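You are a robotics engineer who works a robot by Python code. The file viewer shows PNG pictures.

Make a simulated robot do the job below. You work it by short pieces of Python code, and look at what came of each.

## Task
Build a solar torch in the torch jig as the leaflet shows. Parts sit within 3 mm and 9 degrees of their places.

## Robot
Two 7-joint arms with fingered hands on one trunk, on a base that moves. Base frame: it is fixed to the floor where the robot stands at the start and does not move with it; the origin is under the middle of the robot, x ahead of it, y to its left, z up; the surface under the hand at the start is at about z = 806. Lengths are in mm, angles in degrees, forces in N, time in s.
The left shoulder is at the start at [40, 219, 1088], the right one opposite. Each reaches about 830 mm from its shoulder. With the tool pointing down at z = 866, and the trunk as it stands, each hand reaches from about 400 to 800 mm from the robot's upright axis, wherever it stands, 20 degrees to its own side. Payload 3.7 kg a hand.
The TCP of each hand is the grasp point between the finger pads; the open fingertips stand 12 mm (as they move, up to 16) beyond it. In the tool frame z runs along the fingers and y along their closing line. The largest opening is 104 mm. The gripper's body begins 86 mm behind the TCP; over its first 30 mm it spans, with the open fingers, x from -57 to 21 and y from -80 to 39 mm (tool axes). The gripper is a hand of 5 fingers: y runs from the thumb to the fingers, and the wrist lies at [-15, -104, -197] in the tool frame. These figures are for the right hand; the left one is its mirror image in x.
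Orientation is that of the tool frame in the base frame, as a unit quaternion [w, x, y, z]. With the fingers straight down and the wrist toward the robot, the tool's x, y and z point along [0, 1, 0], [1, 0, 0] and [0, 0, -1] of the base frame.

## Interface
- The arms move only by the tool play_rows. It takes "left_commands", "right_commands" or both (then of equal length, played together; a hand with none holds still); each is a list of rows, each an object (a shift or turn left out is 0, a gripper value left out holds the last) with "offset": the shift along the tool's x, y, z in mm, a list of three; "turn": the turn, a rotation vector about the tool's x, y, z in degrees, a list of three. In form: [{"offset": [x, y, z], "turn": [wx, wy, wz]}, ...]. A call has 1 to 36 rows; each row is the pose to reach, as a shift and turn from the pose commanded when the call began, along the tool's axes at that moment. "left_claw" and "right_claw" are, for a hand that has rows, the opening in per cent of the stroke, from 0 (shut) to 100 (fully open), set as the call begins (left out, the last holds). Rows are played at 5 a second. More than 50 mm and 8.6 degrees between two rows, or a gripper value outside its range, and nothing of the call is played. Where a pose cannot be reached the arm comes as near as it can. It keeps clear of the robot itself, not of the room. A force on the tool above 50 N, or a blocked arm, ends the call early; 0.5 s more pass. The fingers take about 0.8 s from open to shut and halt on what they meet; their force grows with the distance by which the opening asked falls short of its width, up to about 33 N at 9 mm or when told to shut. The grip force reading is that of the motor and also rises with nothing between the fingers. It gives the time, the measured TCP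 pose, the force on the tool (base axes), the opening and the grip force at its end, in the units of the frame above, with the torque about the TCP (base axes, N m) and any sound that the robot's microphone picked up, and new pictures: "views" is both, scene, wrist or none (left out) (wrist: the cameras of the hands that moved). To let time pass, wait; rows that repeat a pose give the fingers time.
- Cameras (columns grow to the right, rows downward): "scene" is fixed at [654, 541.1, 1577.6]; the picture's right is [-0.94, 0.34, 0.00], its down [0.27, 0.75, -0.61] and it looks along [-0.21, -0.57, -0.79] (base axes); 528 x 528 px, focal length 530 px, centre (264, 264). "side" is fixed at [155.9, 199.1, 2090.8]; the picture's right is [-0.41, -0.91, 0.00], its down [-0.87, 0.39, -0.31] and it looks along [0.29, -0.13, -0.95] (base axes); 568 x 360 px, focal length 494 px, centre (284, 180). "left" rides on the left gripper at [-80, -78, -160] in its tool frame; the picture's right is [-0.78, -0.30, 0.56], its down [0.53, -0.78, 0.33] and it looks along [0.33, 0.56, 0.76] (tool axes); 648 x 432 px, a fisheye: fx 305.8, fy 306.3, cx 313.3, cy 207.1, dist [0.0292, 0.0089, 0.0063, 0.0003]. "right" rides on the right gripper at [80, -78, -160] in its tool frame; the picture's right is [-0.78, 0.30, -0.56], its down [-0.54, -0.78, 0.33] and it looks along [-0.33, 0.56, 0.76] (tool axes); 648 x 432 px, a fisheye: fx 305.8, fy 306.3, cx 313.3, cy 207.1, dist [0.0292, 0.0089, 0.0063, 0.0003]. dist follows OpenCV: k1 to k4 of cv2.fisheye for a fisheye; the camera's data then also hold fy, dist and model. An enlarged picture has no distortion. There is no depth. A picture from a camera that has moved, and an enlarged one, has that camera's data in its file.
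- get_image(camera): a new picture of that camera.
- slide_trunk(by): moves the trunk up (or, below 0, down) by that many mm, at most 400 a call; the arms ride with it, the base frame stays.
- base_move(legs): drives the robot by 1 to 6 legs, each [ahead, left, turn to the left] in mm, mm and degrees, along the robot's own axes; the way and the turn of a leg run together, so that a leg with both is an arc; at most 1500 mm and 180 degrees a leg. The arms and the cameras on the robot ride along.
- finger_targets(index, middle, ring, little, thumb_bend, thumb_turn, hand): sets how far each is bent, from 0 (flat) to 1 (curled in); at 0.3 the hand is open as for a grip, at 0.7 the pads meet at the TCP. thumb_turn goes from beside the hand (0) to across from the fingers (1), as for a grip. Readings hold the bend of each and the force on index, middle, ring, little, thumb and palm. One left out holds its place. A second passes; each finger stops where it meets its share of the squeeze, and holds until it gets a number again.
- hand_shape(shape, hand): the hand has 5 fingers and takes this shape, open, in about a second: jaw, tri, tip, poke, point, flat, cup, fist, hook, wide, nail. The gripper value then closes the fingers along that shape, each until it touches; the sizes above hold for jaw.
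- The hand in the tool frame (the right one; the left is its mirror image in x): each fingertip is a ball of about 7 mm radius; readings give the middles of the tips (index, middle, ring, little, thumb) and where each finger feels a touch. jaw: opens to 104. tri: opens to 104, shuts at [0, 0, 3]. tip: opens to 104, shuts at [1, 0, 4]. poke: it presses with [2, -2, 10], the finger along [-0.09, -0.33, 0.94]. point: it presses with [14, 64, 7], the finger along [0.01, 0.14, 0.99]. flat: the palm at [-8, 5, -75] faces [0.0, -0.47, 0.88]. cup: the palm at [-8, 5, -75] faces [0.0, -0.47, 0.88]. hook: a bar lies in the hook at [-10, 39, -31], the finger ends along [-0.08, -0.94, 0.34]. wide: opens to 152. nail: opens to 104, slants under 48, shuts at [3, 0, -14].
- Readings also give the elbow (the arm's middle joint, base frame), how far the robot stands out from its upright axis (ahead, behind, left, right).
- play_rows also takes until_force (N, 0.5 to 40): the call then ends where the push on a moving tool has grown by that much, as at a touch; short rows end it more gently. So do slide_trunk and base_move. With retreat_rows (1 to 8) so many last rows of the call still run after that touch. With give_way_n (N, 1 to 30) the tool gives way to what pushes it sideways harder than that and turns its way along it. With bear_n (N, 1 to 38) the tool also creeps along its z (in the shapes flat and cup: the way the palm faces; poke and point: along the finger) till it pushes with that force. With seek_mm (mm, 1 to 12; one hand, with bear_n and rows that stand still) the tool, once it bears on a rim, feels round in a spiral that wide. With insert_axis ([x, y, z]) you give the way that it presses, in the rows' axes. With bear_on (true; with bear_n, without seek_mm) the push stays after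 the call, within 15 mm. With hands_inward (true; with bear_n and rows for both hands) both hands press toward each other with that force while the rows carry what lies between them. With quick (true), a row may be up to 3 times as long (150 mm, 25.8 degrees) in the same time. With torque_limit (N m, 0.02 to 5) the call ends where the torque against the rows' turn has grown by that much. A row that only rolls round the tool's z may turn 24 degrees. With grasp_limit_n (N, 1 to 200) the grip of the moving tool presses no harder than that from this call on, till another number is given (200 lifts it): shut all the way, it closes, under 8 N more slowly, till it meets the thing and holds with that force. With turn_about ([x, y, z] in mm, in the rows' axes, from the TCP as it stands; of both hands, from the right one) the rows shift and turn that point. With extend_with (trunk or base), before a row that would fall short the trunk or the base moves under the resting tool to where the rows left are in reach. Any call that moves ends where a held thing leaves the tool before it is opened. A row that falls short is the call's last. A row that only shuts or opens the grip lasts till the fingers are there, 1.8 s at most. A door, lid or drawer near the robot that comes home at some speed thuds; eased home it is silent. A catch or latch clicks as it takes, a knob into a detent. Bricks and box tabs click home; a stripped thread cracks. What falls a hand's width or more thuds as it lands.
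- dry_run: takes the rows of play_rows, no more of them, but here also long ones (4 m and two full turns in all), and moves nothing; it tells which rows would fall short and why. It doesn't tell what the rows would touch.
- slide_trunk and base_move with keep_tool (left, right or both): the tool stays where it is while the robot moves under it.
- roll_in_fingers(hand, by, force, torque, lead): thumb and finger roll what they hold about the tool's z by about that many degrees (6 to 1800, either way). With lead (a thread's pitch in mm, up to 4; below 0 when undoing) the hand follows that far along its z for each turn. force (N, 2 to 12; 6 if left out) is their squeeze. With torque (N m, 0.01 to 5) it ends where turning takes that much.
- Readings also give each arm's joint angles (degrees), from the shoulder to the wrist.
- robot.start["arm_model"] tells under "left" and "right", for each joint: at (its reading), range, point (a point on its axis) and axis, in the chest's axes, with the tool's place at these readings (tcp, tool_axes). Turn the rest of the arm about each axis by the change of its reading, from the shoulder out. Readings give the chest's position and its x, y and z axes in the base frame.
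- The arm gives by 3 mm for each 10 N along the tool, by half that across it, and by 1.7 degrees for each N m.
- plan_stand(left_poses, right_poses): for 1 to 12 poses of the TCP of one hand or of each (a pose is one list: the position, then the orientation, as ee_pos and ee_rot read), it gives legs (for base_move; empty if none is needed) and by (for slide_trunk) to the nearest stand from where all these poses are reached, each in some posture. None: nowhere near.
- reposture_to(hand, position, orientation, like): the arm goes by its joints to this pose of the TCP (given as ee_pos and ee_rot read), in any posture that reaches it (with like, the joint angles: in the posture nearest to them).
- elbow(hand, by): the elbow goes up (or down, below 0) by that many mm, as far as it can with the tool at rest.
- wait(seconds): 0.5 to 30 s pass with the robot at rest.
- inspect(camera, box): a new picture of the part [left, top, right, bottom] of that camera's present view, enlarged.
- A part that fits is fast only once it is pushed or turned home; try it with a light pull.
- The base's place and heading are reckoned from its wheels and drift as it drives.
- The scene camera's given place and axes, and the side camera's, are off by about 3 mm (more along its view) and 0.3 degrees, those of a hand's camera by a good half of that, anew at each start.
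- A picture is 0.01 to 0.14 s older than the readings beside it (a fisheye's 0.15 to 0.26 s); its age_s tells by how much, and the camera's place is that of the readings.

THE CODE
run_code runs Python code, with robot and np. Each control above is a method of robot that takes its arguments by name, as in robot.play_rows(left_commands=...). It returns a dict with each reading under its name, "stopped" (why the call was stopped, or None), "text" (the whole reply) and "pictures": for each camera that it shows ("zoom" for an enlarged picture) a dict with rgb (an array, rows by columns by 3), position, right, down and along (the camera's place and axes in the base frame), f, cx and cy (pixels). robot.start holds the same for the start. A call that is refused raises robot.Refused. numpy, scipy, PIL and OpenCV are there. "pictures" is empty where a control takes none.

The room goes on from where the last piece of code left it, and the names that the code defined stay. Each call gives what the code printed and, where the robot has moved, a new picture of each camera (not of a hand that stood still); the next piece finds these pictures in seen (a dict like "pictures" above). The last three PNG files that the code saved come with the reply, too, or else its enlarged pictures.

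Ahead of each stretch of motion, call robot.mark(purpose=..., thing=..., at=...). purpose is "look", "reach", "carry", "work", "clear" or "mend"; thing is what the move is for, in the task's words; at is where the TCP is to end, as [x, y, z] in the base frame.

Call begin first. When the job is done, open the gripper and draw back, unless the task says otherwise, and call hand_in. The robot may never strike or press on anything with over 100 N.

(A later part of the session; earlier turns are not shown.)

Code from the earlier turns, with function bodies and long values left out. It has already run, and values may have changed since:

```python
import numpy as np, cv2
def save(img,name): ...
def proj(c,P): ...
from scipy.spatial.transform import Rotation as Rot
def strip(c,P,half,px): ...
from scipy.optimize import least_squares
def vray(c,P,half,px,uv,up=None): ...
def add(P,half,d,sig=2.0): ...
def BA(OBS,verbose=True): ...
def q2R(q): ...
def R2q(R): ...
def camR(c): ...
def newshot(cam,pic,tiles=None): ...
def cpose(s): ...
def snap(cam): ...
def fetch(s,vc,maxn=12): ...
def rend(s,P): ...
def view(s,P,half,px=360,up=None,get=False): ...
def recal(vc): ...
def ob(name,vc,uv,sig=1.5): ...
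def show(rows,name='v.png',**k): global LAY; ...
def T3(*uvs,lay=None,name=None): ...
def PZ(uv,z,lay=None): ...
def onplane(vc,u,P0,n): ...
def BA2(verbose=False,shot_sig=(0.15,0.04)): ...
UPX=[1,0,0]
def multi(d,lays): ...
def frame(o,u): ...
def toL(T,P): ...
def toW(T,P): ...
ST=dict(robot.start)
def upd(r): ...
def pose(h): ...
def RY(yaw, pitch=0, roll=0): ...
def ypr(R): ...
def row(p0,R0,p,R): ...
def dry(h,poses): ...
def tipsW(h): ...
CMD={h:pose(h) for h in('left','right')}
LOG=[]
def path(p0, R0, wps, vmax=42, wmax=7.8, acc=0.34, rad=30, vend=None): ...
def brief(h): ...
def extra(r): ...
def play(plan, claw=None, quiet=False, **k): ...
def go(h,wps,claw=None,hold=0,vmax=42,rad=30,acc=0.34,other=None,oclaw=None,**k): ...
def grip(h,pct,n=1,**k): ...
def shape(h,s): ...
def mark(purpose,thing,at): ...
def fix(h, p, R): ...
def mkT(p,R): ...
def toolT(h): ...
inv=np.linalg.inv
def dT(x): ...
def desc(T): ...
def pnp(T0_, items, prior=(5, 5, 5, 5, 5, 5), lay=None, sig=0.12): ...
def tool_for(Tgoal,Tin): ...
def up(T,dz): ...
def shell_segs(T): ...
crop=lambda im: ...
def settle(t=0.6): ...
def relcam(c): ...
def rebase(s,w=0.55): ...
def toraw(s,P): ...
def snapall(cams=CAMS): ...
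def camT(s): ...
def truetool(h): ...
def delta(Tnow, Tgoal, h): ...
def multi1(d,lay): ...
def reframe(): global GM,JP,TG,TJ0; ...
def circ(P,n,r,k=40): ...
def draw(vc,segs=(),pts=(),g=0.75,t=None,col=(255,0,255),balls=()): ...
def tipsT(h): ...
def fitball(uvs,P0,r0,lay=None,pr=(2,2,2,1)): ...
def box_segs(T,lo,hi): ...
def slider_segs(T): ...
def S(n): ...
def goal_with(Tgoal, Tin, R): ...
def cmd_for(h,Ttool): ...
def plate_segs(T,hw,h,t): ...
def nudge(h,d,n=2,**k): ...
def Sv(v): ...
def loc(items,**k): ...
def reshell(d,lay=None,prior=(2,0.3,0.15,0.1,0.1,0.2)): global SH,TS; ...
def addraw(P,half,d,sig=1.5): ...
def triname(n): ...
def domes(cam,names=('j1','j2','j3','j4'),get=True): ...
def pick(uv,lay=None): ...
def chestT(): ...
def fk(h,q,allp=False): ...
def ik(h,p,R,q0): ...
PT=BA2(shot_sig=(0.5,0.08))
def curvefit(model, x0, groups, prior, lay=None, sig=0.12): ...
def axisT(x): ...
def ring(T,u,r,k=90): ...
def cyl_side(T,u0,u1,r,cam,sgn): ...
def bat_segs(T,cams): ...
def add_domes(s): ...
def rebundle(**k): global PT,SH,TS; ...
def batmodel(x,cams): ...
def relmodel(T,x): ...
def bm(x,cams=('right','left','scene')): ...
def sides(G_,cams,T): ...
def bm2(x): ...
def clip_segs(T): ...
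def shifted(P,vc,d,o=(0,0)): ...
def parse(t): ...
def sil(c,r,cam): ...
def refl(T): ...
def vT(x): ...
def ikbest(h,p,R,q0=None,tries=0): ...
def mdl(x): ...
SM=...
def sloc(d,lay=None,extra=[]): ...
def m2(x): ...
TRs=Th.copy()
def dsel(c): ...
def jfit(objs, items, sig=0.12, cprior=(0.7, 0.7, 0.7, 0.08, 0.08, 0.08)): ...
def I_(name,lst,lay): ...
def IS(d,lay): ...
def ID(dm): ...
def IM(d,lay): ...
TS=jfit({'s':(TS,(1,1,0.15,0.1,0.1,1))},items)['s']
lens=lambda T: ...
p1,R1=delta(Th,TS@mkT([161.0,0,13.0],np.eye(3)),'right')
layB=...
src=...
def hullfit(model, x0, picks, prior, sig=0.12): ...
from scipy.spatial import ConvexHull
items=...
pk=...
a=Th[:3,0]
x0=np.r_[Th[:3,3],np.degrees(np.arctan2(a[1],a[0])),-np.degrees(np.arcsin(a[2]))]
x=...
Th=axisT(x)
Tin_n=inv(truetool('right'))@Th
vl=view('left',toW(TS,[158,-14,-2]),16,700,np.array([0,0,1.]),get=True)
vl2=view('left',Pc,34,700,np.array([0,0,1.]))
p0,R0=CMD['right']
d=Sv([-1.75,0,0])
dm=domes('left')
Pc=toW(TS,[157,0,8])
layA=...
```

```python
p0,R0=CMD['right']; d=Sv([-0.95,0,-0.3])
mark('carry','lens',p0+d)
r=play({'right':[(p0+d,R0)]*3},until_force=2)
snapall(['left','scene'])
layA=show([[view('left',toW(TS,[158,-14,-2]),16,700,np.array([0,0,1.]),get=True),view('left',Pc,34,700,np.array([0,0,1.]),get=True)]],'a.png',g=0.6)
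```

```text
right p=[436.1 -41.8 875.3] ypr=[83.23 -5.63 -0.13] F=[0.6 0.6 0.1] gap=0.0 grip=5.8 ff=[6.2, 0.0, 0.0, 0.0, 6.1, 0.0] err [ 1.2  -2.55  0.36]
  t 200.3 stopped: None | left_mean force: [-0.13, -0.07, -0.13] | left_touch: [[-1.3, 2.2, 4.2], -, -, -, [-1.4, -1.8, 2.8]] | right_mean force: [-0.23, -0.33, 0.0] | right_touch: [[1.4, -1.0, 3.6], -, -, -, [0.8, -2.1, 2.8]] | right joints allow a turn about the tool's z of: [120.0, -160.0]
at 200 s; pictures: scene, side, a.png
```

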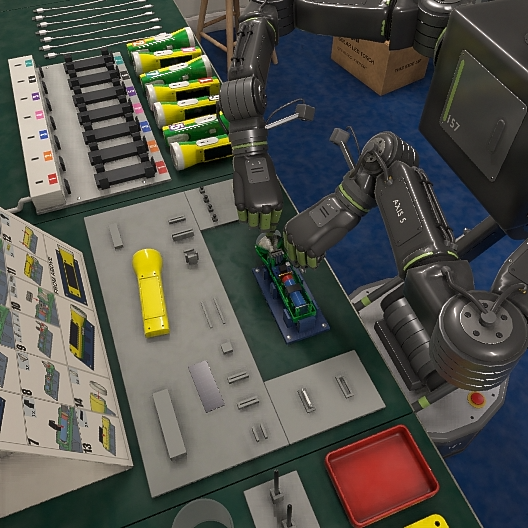

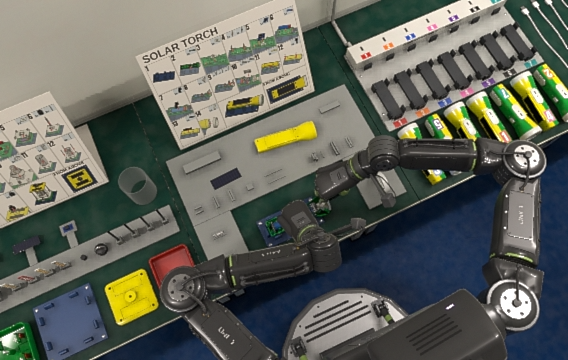

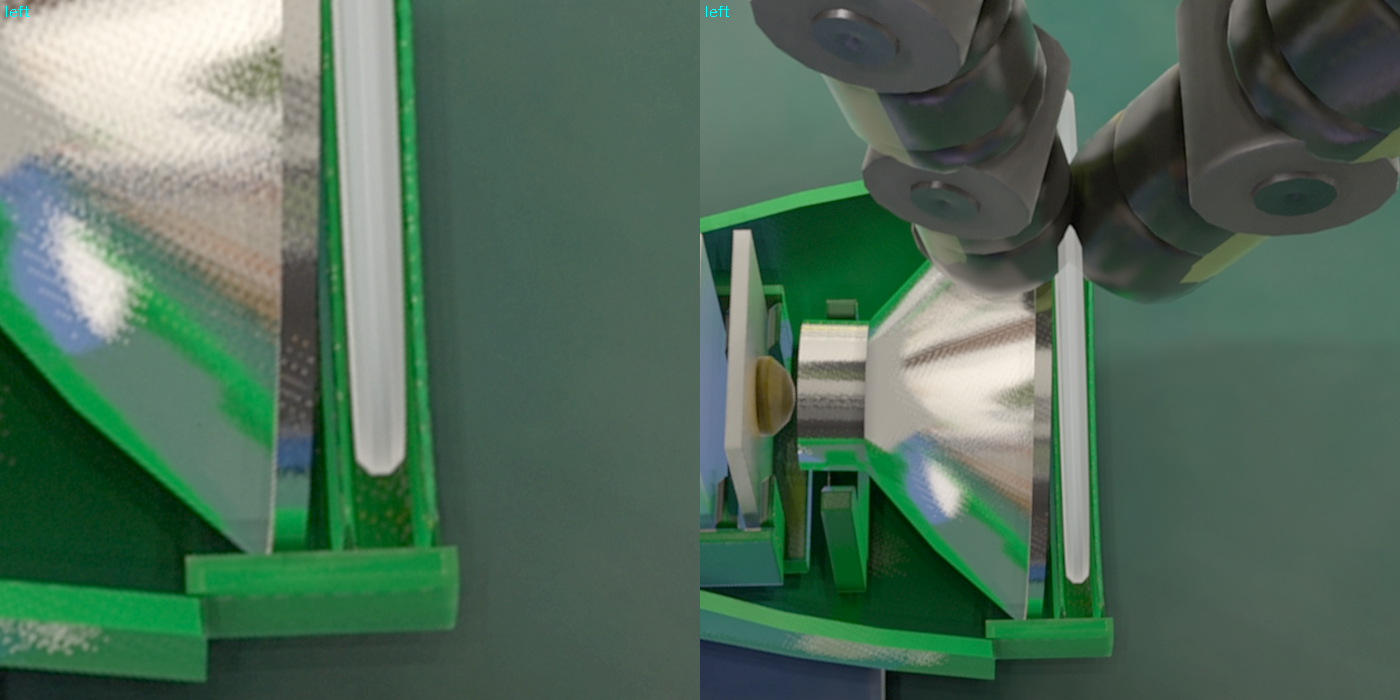

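```python
mark('clear','lens',CMD['right'][0])
r=grip('right',5,n=2)
snapall(['left','right','scene'])
Tg_n=TS@mkT([159.9,0,0],np.eye(3))
layA=show([[view('right',Pc,38,700,np.array([0,0,1.]),get=True),view('left',Pc,34,700,np.array([0,0,1.]),get=True)]],'a.png',g=0.6,segs=lens(Tg_n))
Tin_a=inv(mkT([412.4,246.2,822.6],RY(5.52,-4.53,-0.22)))@mkT([413.27,246.4,820.65],Rot.from_euler('z',-88.4,degrees=True).as_matrix())
Ta=truetool('left')@Tin_a
def port(T,s):   # T: core top centre; x along +u, y = +v; s=-1 near plate (outer flange on -v), +1 far plate
    b=lambda u,v0,v1,w0,w1: box_segs(T,(-u,min(v0*s,v1*s),w0),(u,max(v0*s,v1*s),w1))
    return b(12,-1.27,1.27,-12.2,0)+b(14.5,1.27,2.5,-13.65,2.2)+b(14,-2.3,-1.27,-13.65,-6.95)
layB=show([[view('left',Ta[:3,3]+[0,0,-6],20,750,np.array([0,0,1.]),get=True),view('right',Ta[:3,3]+[0,0,-6],20,750,np.array([0,0,1.]),get=True)]],'b.png',g=0.6,segs=port(Ta,-1))
```

```text
right p=[436.  -41.9 875.3] ypr=[83.23 -5.63 -0.13] F=[ 0.5  0.3 -0.4] gap=0.0 grip=0.1 ff=[0.2, 0.0, 0.0, 0.0, 0.1, 0.0] err [ 1.1  -2.65  0.36]
  t 205.7 stopped: None | left_mean force: [0.12, 0.01, -0.13] | left_touch: [[-0.8, 1.5, 4.1], -, -, -, [-1.3, -2.0, 2.6]] | right_mean force: [0.09, -0.01, -0.11] | right joints allow a turn about the tool's z of: [120.0, -160.0]
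at 209 s; pictures: scene, side, a.png, b.png
```

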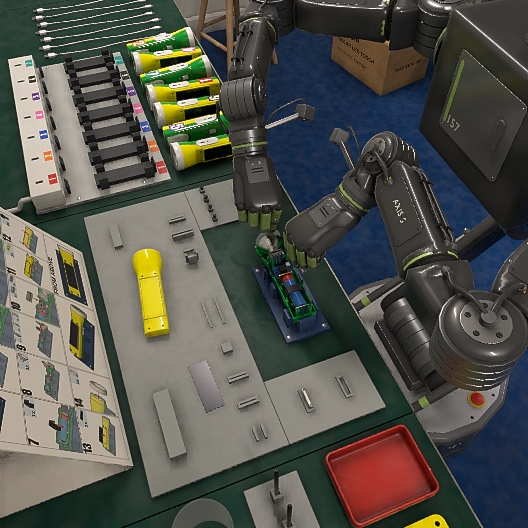

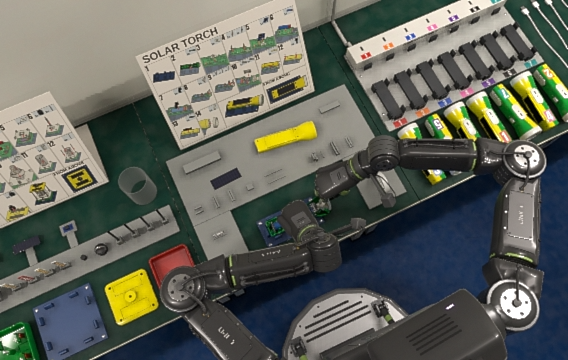

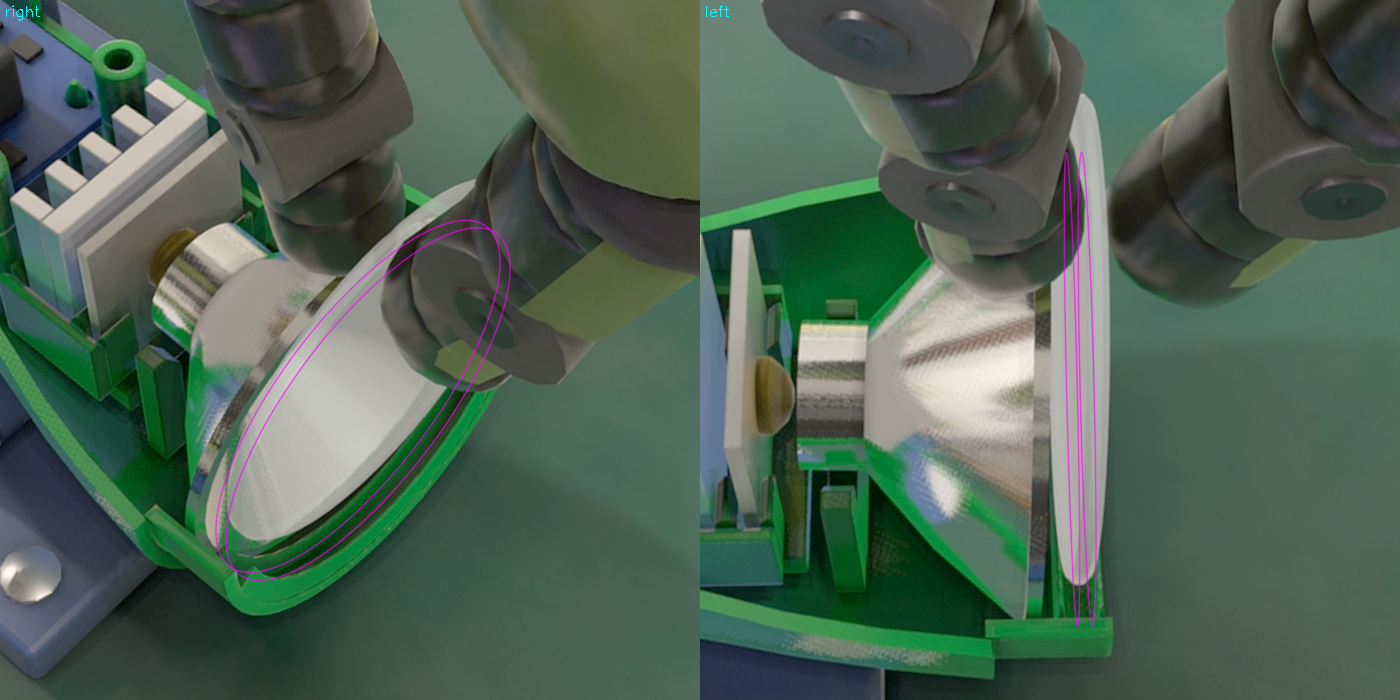

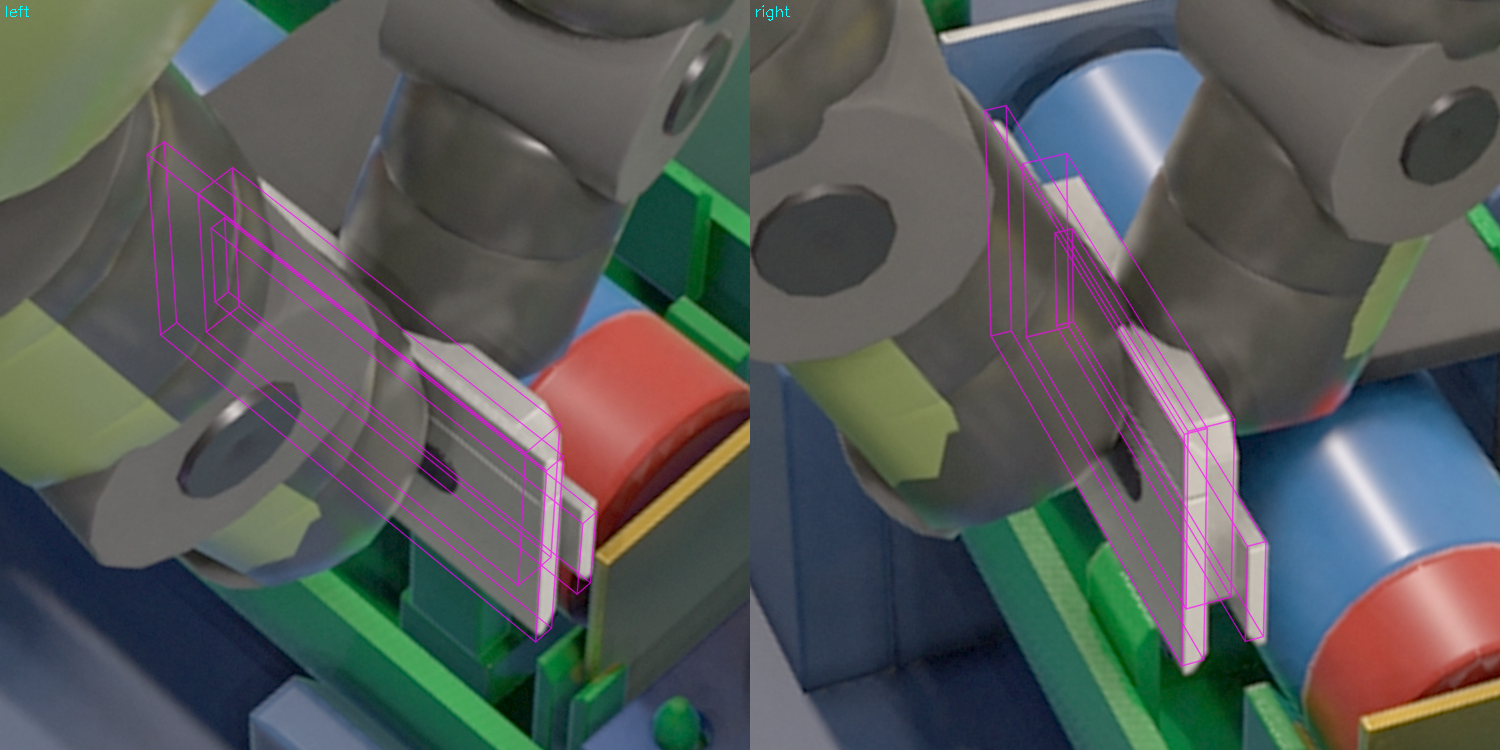

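```python
print(LOG[-1][LOG[-1].find('right_ee_pos'):])
print(robot.dry_run(right_commands=[dict(offset=[0,0,0],turn=[0,0,0])])['text'])
snapall()
layA=show([[view('right',Pc,38,800,np.array([0,0,1.]),get=True),view('left',Pc,34,800,np.array([0,0,1.]),get=True)]],'a.png',g=0.6)
layB=show([[view('scene',Pc,36,650,UPX,get=True),view('side',Pc,36,650,UPX,get=True)]],'b.png',g=0.6,pts=[toW(TS,SM[n]) for n in SM])
```

```text
right_ee_pos: [436.0, -41.9, 875.3]
right_ee_rot: [0.004, 0.059, 0.997, 0.049]
right_force: [0.5, 0.3, -0.4]
right_mean force: [0.09, -0.01, -0.11]
right_wrist_torque: [-0.02, 0.01, 0.01]
right_finger_gap: 0.0
right_grasp_force: 0.1
right_shape: tip
right_bend: [0.68, 1.0, 1.0, 1.0, 0.67, 1.0]
right_finger forces: [0.2, 0.0, 0.0, 0.0, 0.1, 0.0]
right_fingertips: [[2.7, 3.9, 3.7], [-7.6, -1.9, -59.5], [-24.8, -4.2, -66.2], [-37.8, -6.0, -70.5], [-1.1, -12.1, 3.7]]
right_joint angles: [84.4, 42.4, -88.9, 106.1, 102.5, -48.9, -26.2]
right_elbow: [286.4, -419.9, 1072.2]
right joints allow a turn about the tool's z of: [120.0, -160.0]
trunk travel left (down, up): [-335.0, 136.0]
robot x, y, heading: [-2.7, -2.0, -0.1]
stands out: [500.0, 382.0, 401.0, 482.0]
chest position: [2.5, -0.8, 1094.9]
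chest axes: [[1.0, 0.0, -0.002], [0.0, 1.0, 0.0004], [0.002, -0.0004, 1.0]]
every row is in reach
right fingertips at the last pose, as now bent (base frame): [[434.0, -35.0, 871.0], [442.0, -48.0, 933.0], [459.0, -53.0, 940.0], [471.0, -57.0, 944.0], [435.0, -52.0, 870.0]]
at 216 s; pictures: scene, side, a.png, b.png
```

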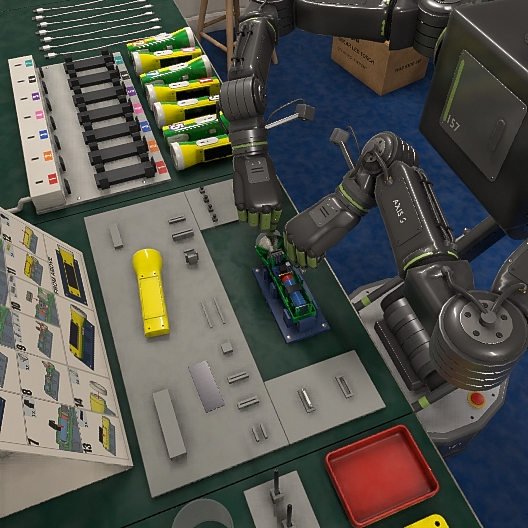

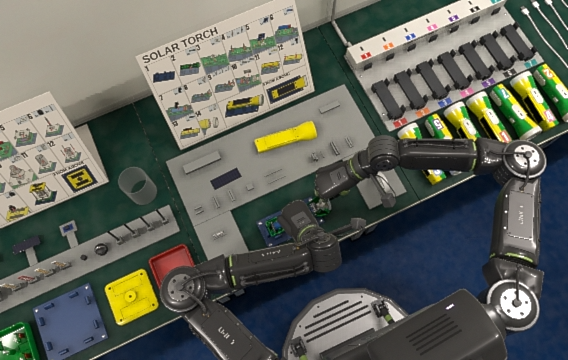

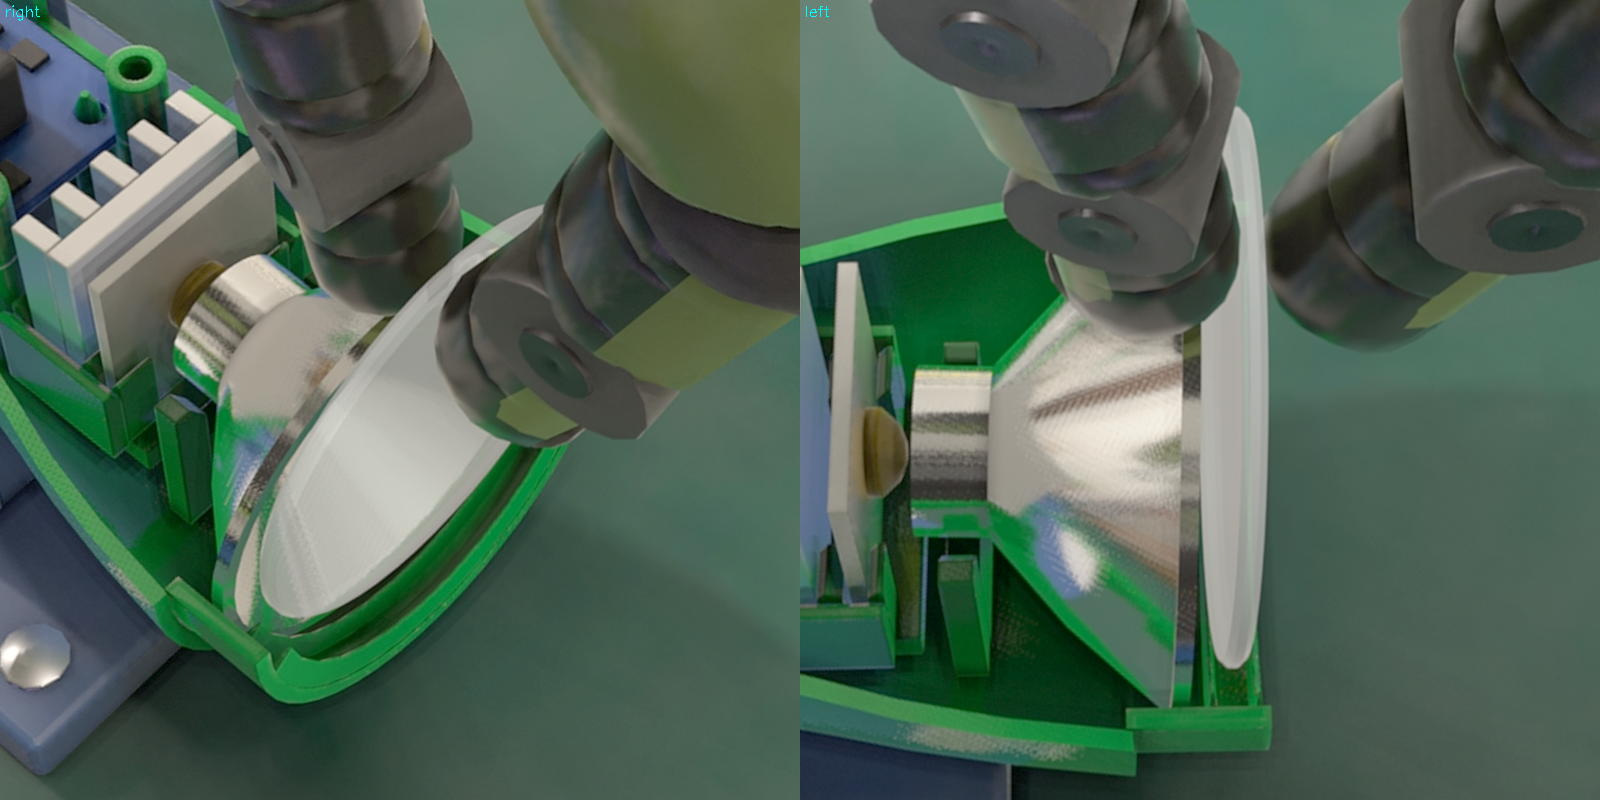

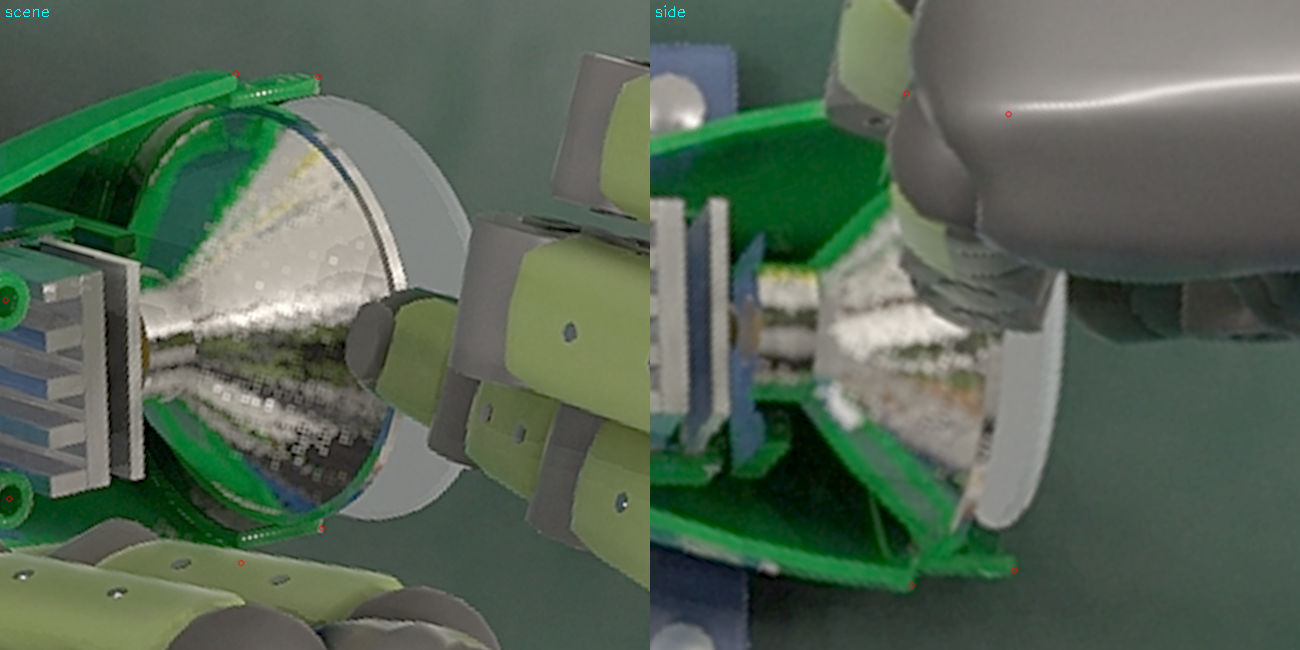

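```python
dm=domes('right')+domes('left')
items=ID(dm)+IS(dict(ff=(136,66),nff=(196,85),hn=(156,604),tn=(258,664),),layA)+[(None,PT['j4'],pick((34,656),layA))]+IS(dict(hn=(1135,745),tn=(1271,719)),layA)
jfit({},items,cprior=(1.2,1.2,1.2,0.08,0.08,0.08))
pk=[pick(u,layA) for u in [(530,208),(470,240),(400,305),(330,395),(280,480),(260,550),(270,600),(310,619),(370,595),(440,530),(500,450),(1201,420),(1204,560),(1215,640),(1234,669),(1255,630),(1268,500),(1268,380),(1256,130),(1239,106)]]
pk+=[pick(u,layB) for u in [(325,96),(380,113),(430,165),(466,230),(345,513),(380,520),(420,508),(455,478),(1064,290),(1058,400),(1040,485),(1020,520),(997,528),(978,510)]]
x=hullfit(lambda x:np.vstack([ring(axisT(x),x[6],x[5]),ring(axisT(x),-x[6],x[5])]),np.r_[toW(TS,[160,0.5,9]),-89,4,23.6,0.7],pk,(3,3,3,3,5,0.1,0.1))
Th=axisT(x); print(desc(inv(TS)@Th),'bottom',toL(TS,toW(Th,[0,0,-23.6])),'top',toL(TS,toW(Th,[0,0,23.6])),'balls',toL(TS,toW(truetool('right'),[[2,4.3,3.7],[-0.3,-12.5,3.4]])))
save(np.zeros((8,8,3),np.uint8),'v.png')
```

```text
right domes [('j3', [0.36, 0.52])]
left domes [('j3', [-0.65, 0.37])]
 shot left [ 0.5  -0.05  0.42  0.04  0.02  0.03]
 shot right [ 0.24 -0.18  0.83  0.01  0.03  0.03]
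 res [0.08 0.04 0.11 0.1  0.15 0.09 0.15 0.19 0.17]
hull [435.   -42.7  850.47 -88.21   3.22  23.6    0.93] sd [0.06 0.05 0.11 0.19 0.12 0.05 0.04] res [-0.34  0.02  0.15  0.16  0.3  -0.06 -0.37 -0.2   0.27  0.07 -0.41 -0.1   0.18  0.03  0.38 -0.27  0.06 -0.01  0.46  0.07  0.19  0.1  -0.5  -0.61 -0.26  0.17
  0.04 -0.18  0.11  0.16  0.21  0.06  0.09 -0.86]
p=[159.98   1.33   7.8 ] rot=[-0.14  3.22  1.09] bottom [158.65   1.26 -15.76] top [161.31   1.4   31.36] balls [[153.28   1.23  29.12]
 [170.18   1.31  27.76]]
at 218 s; pictures: v.png
```

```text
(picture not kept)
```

```python
mark('clear','lens',CMD['right'][0])
r=grip('right',14,n=2)
print(ST['right_fingertips'])
snapall()
layA=show([[view('right',Pc,38,800,np.array([0,0,1.]),get=True),view('left',Pc,34,800,np.array([0,0,1.]),get=True)]],'a.png',g=0.6)
layB=show([[view('scene',Pc,36,650,UPX,get=True),view('side',Pc,36,650,UPX,get=True)]],'b.png',g=0.6,segs=lens(Tg_n))
```

```text
right p=[436.  -41.9 875.3] ypr=[83.23 -5.63 -0.13] F=[-0.4 -0.7  0.2] gap=14.0 grip=0.0 ff=[0.1, 0.0, 0.0, 0.0, 0.0, 0.0] err [ 1.1  -2.65  0.36]
  t 219.7 stopped: None | left_mean force: [-0.07, -0.2, 0.01] | left_touch: [[-1.0, 1.5, 4.4], -, -, -, [-1.0, -2.4, 2.5]] | right_mean force: [0.0, 0.07, -0.14] | right joints allow a turn about the tool's z of: [120.0, -160.0]
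[[0.1, 14.4, 4.3], [-7.8, -4.0, -49.3], [-25.1, -6.5, -54.7], [-36.0, -8.3, -63.6], [-0.2, -14.3, 4.0]]
at 220 s; pictures: scene, right, side, a.png, b.png
```

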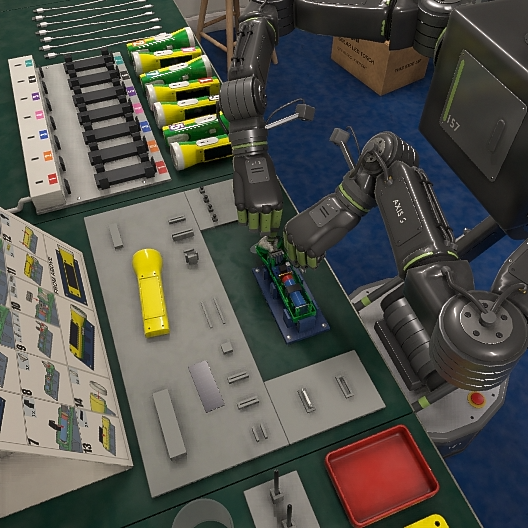

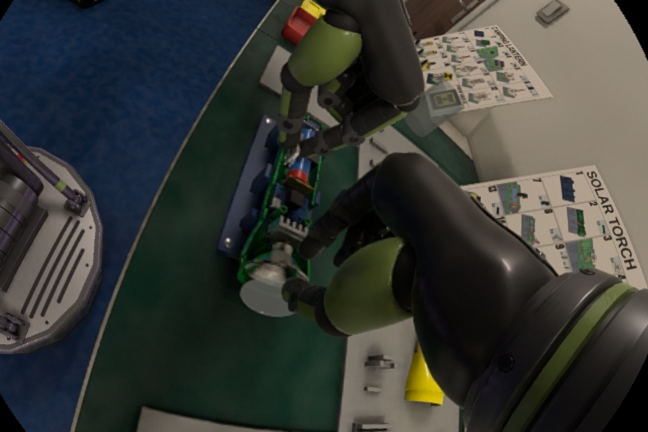

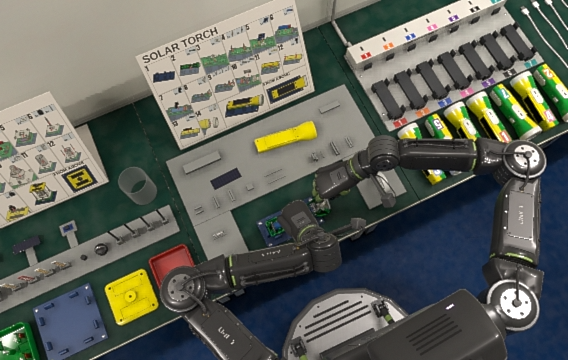

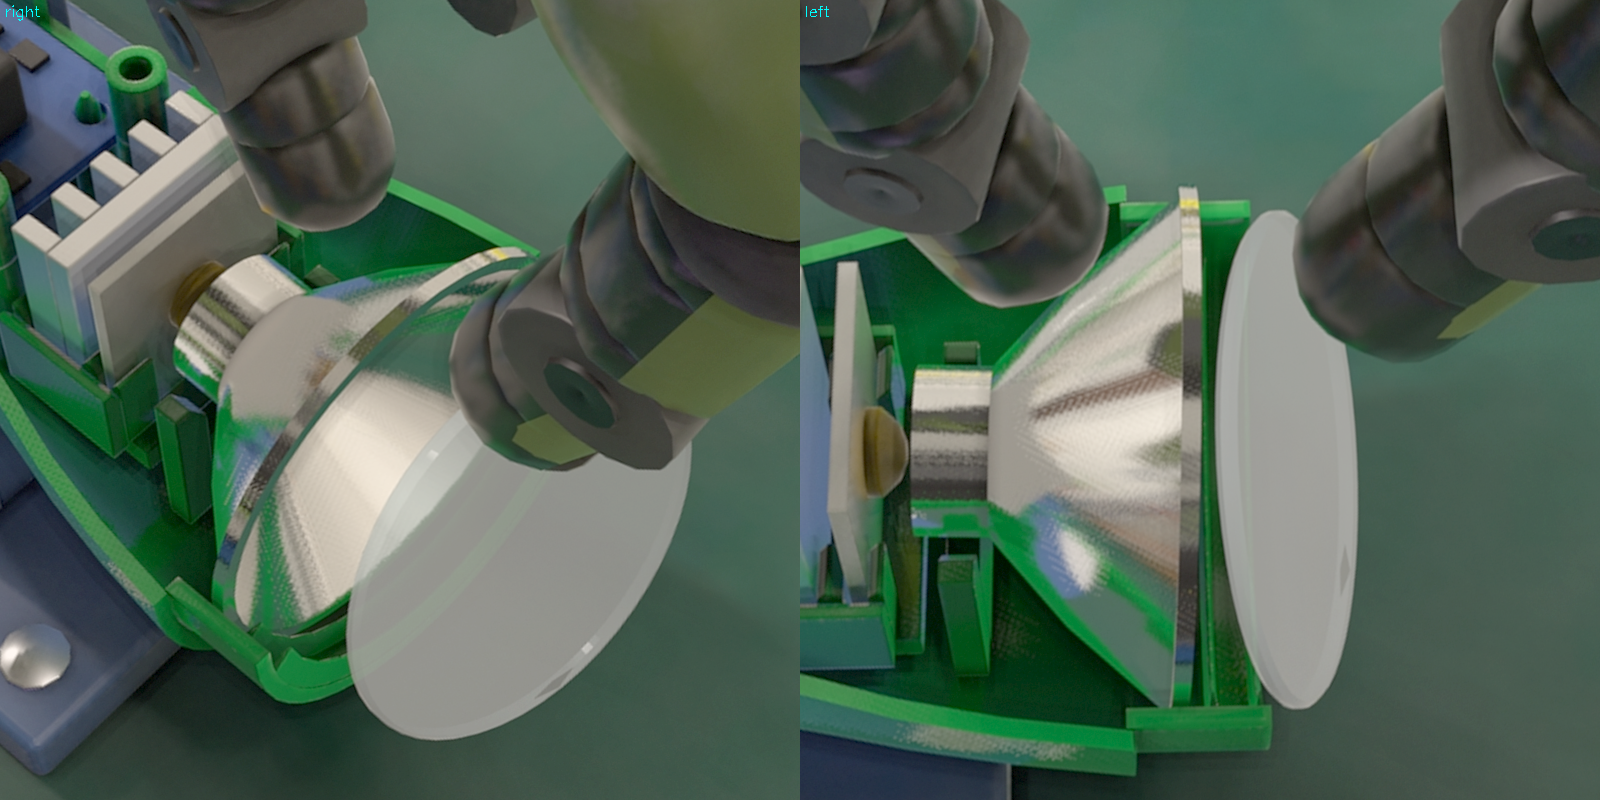

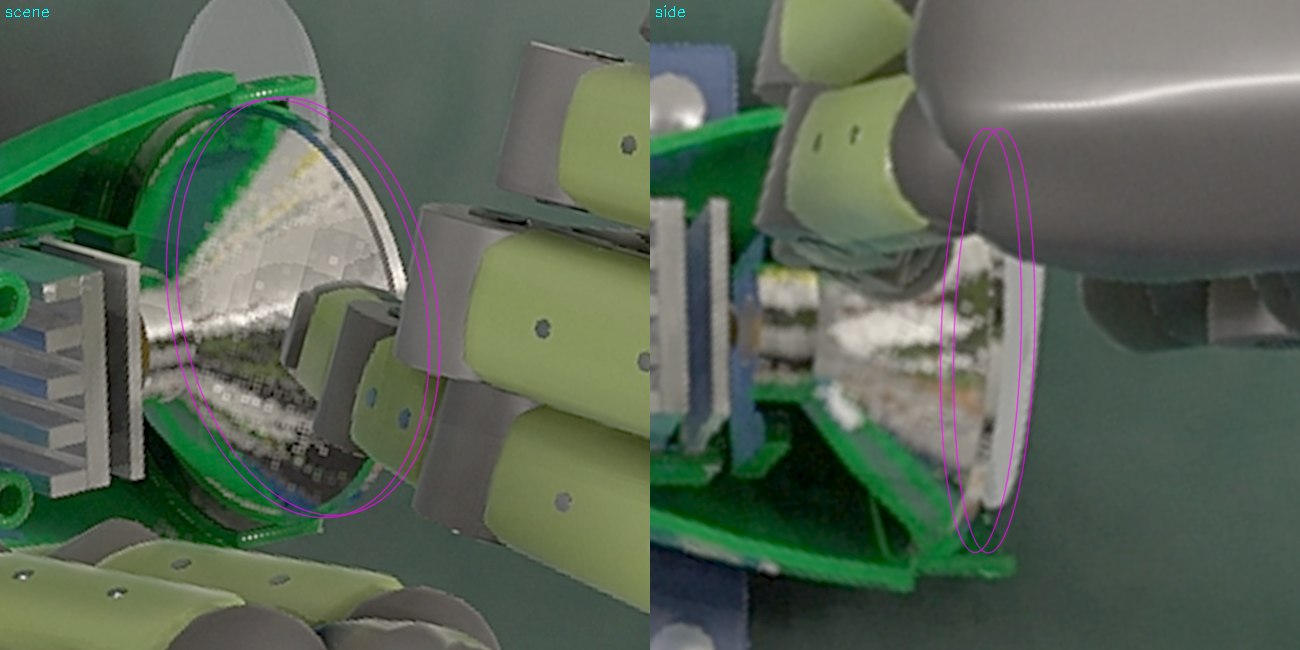

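```python
snapall()
dm=domes('right')+domes('left')
Pc2=toW(TS,[165,5,-10])
layA=show([[view('right',Pc2,42,850,np.array([0,0,1.]),get=True),view('left',Pc2,42,850,np.array([0,0,1.]),get=True)]],'a.png',g=0.6)
layB=show([[view('scene',Pc2,42,650,UPX,get=True),view('side',Pc2,42,650,UPX,get=True)]],'b.png',g=0.6,pts=[toW(TS,SM[n]) for n in SM])
```

```text
right domes [('j3', [0.36, 0.51])]
left domes [('j3', [-0.69, 0.37])]
at 220 s; pictures: a.png, b.png
```

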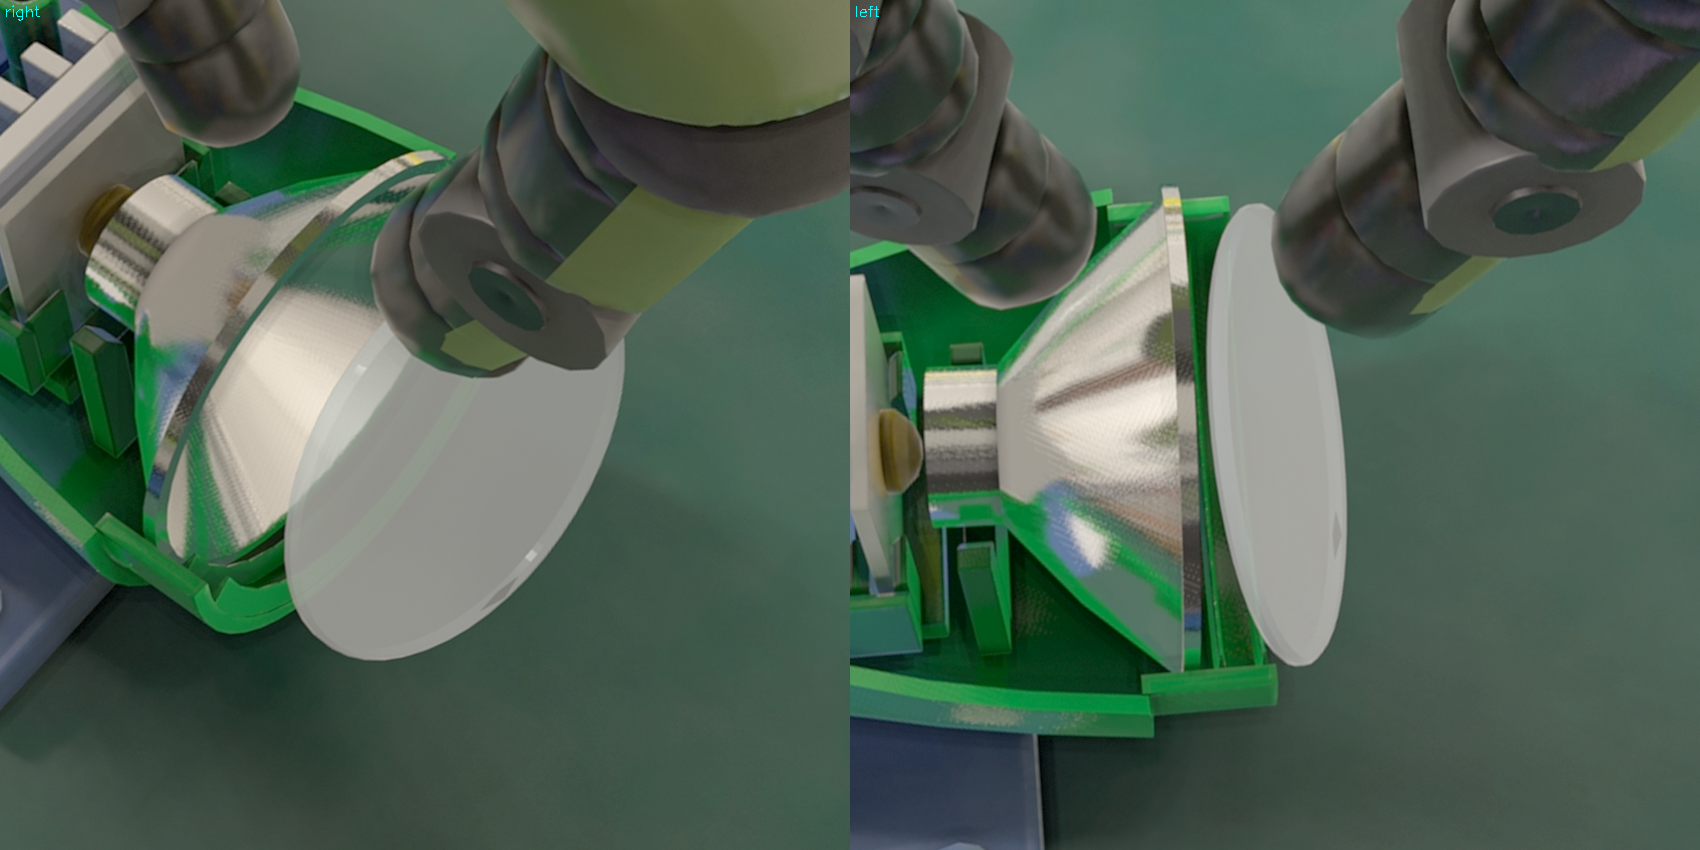

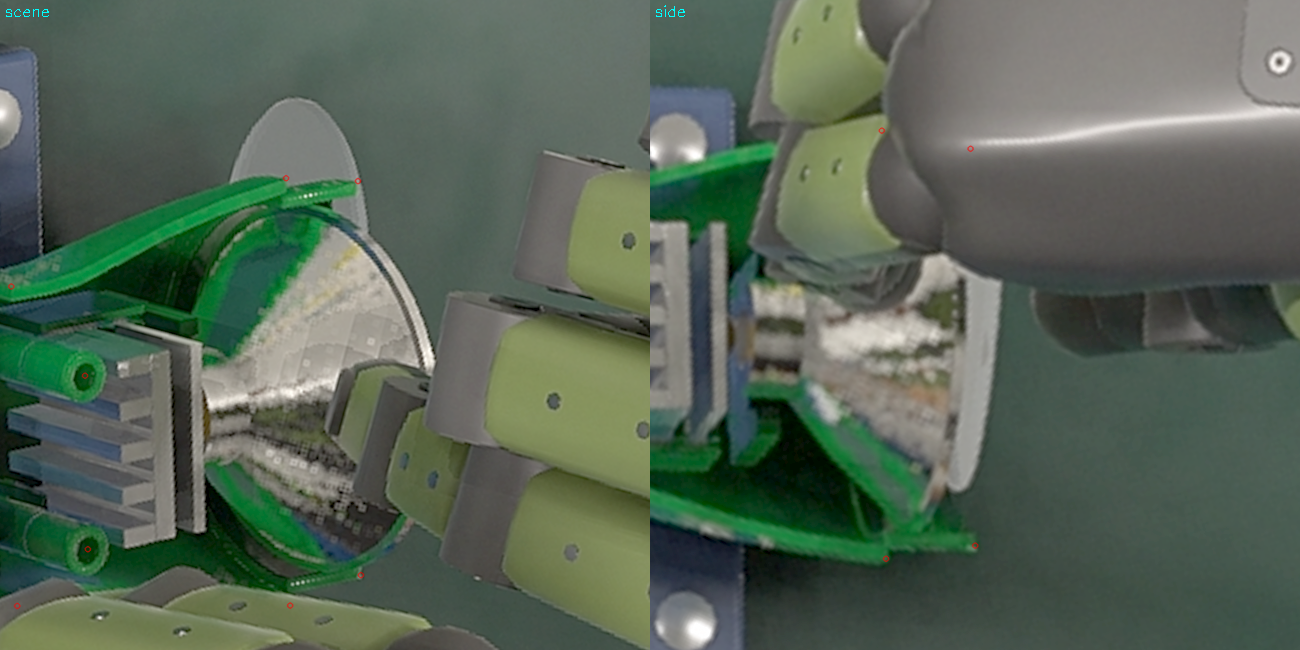

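```python
items=ID(dm)+IS(dict(hn=(86,539),tn=(194,594),hf=(458,155)),layA)+IS(dict(hn=(1152,708),tn=(1277,677),hf=(1112,188),tf=(1228,196)),layA)
jfit({},items,cprior=(1.2,1.2,1.2,0.08,0.08,0.08))
pk=[pick(u,layA) for u in [(385,325),(335,385),(298,460),(284,545),(300,620),(340,653),(380,660),(450,638),(530,575),(590,490),(622,400),(1255,203),(1222,240),(1208,350),(1215,480),(1245,600),(1297,666),(1335,630),(1347,530),(1338,400)]]
pk+=[pick(u,layB) for u in [(233,178),(255,125),(295,97),(335,122),(360,170),(1001,290),(992,390),(978,465),(958,493)]]
x=hullfit(lambda x:np.vstack([ring(axisT(x),x[6],x[5]),ring(axisT(x),-x[6],x[5])]),np.r_[toW(TS,[165,8,-13]),-89,-14,23.6,0.8],pk,(5,5,5,5,8,0.1,0.1))
TLf=axisT(x); print(desc(inv(TS)@TLf),'bottom',toL(TS,toW(TLf,[0,0,-23.6])),'top',toL(TS,toW(TLf,[0,0,23.6])),'far',toL(TS,toW(TLf,[0,23.6,0])),'near',toL(TS,toW(TLf,[0,-23.6,0])))
show([[layA[0][2],layA[1][2]]],'a.png',g=0.6,segs=lens(TLf)+refl(TRs));
```

```text
shot left [ 0.24  0.18  0.27  0.09  0.04 -0.04]
 shot right [ 0.1  -0.28  0.48 -0.01  0.07 -0.02]
 res [0.09 0.1  0.23 0.23 0.3  0.25 0.2  0.17 0.14]
hull [442.77 -49.29 823.78 -96.69 -15.54  23.64   0.81] sd [0.07 0.04 0.12 0.2  0.17 0.05 0.06] res [-0.49 -0.13 -0.02 -0.23  0.09 -0.05 -0.26 -0.38 -0.18 -0.02 -0.    0.09 -0.08  0.11  0.4   0.24  0.24 -0.01 -0.03 -0.11 -0.11  0.09  0.35 -0.28  0.14  0.16
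  0.42  0.39  0.3 ]
p=[166.66   8.96 -18.91] rot=[ -1.11 -15.53  -7.32] bottom [172.93   8.11 -41.65] top [160.39   9.82   3.82] far [169.69  32.37 -18.96] near [163.63 -14.44 -18.86]
at 220 s; pictures: a.png
```

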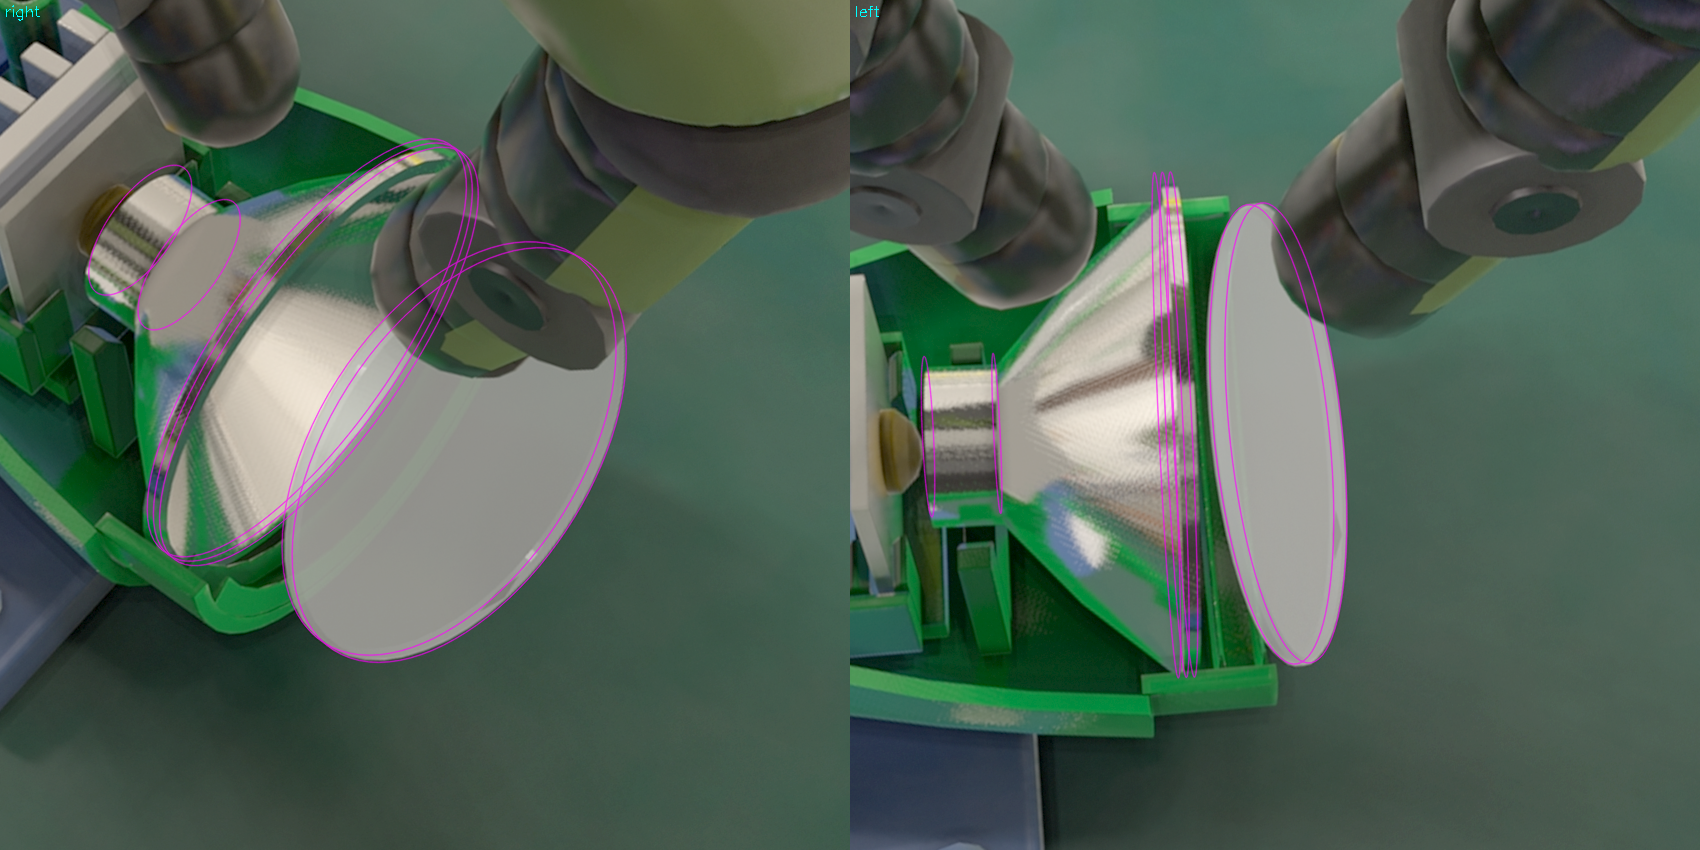

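```python
Rn=Tin_n[:3,:3].copy(); PP=np.array([1.3,-1.5,3.5])
def lensgrasp(T,rho,alpha,rad=21.8,ease=0):
    Q=toW(T,[0,rad*np.cos(np.radians(alpha)),rad*np.sin(np.radians(alpha))])
    R=T[:3,:3]@Rot.from_euler('y',ease,degrees=True).as_matrix()@Rot.from_euler('x',-rho,degrees=True).as_matrix()@Rn.T
    return Q-R@PP,R
# rough hand model (right, tip shape, small opening): spheres in the tool frame
HM=[((0.3,14,4),7),((1,19,-6),7.5),((2,24,-15),9),((4,32,-30),8.5),((6,38,-45),10),((0,-14,3),8.2),((0,-21,-7),8.5),((0,-27,-16),10.5),((0,-35,-32),11),
    ((-9,6,-36),9),((-10,30,-38),10),((-26,4,-43),9),((-27,28,-44),10),((-40,2,-51),9),((-43,24,-52),10),((-48,30,-85),10),((-48,-30,-95),10),((5,-40,-70),20)]
def clear(p,R):
    out=[]
    for c,r_ in HM:
        P_=p+R@np.array(c,float); u,v,w=toL(TS,P_); rr=np.hypot(v,w) if w<0 else np.hypot(max(abs(v),0),0)
        def dist(u0,u1,rad):
            du=max(u0-u,u-u1,0); dr=max(np.hypot(v,w)-rad,0) if w<0 else np.hypot(max(abs(v)-rad,0),w); return np.hypot(du,dr)
        out.append((min(dist(151,162.7,26),dist(125,151,28))-r_, P_[2]-r_-(807 if P_[0]>528 else 801)))
    out=np.array(out); return out.min(0).round(1),out.argmin(0)
for rho in (35,45,55):
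    for al in (0,-10):
        p,R=lensgrasp(TLf,rho,al); q,e,m=ikbest('right',p,R); print(rho,al,p.round(1),ypr(R).round(1),'clear',clear(p,R),q.round(),round(e,1),round(m))
```

```text
35 0 [467.8 -50.7 825.6] [72.9 14.9 31.6] clear (array([ 8.6, 10.8]), array([0, 0])) [ 81.  23. -90.  65. 119. -76. -22.] 0.0 39
35 -10 [467.4 -51.7 821.9] [72.9 14.9 31.6] clear (array([10.6,  7.1]), array([0, 0])) [ 80.  23. -90.  65. 119. -76. -22.] 0.0 39
45 0 [468.1 -50.9 825. ] [72.9 16.2 41.4] clear (array([ 8.8, 10.3]), array([0, 0])) [ 78.  19. -88.  54. 124. -84. -23.] 0.0 31
45 -10 [467.7 -51.9 821.4] [72.9 16.2 41.4] clear (array([10.8,  6.6]), array([0, 0])) [ 77.  19. -88.  54. 124. -84. -23.] 0.0 31
55 0 [468.3 -51.1 824.4] [73.3 17.4 51.2] clear (array([ 8.8, -1.7]), array([ 0, 14])) [ 75.  14. -85.  41. 126. -93. -23.] 0.0 22
55 -10 [467.9 -52.1 820.7] [73.3 17.4 51.2] clear (array([10.9, -5.3]), array([ 0, 14])) [ 75.  14. -85.  41. 126. -92. -23.] 0.0 23
at 220 s; pictures: none, as the robot has not moved
```

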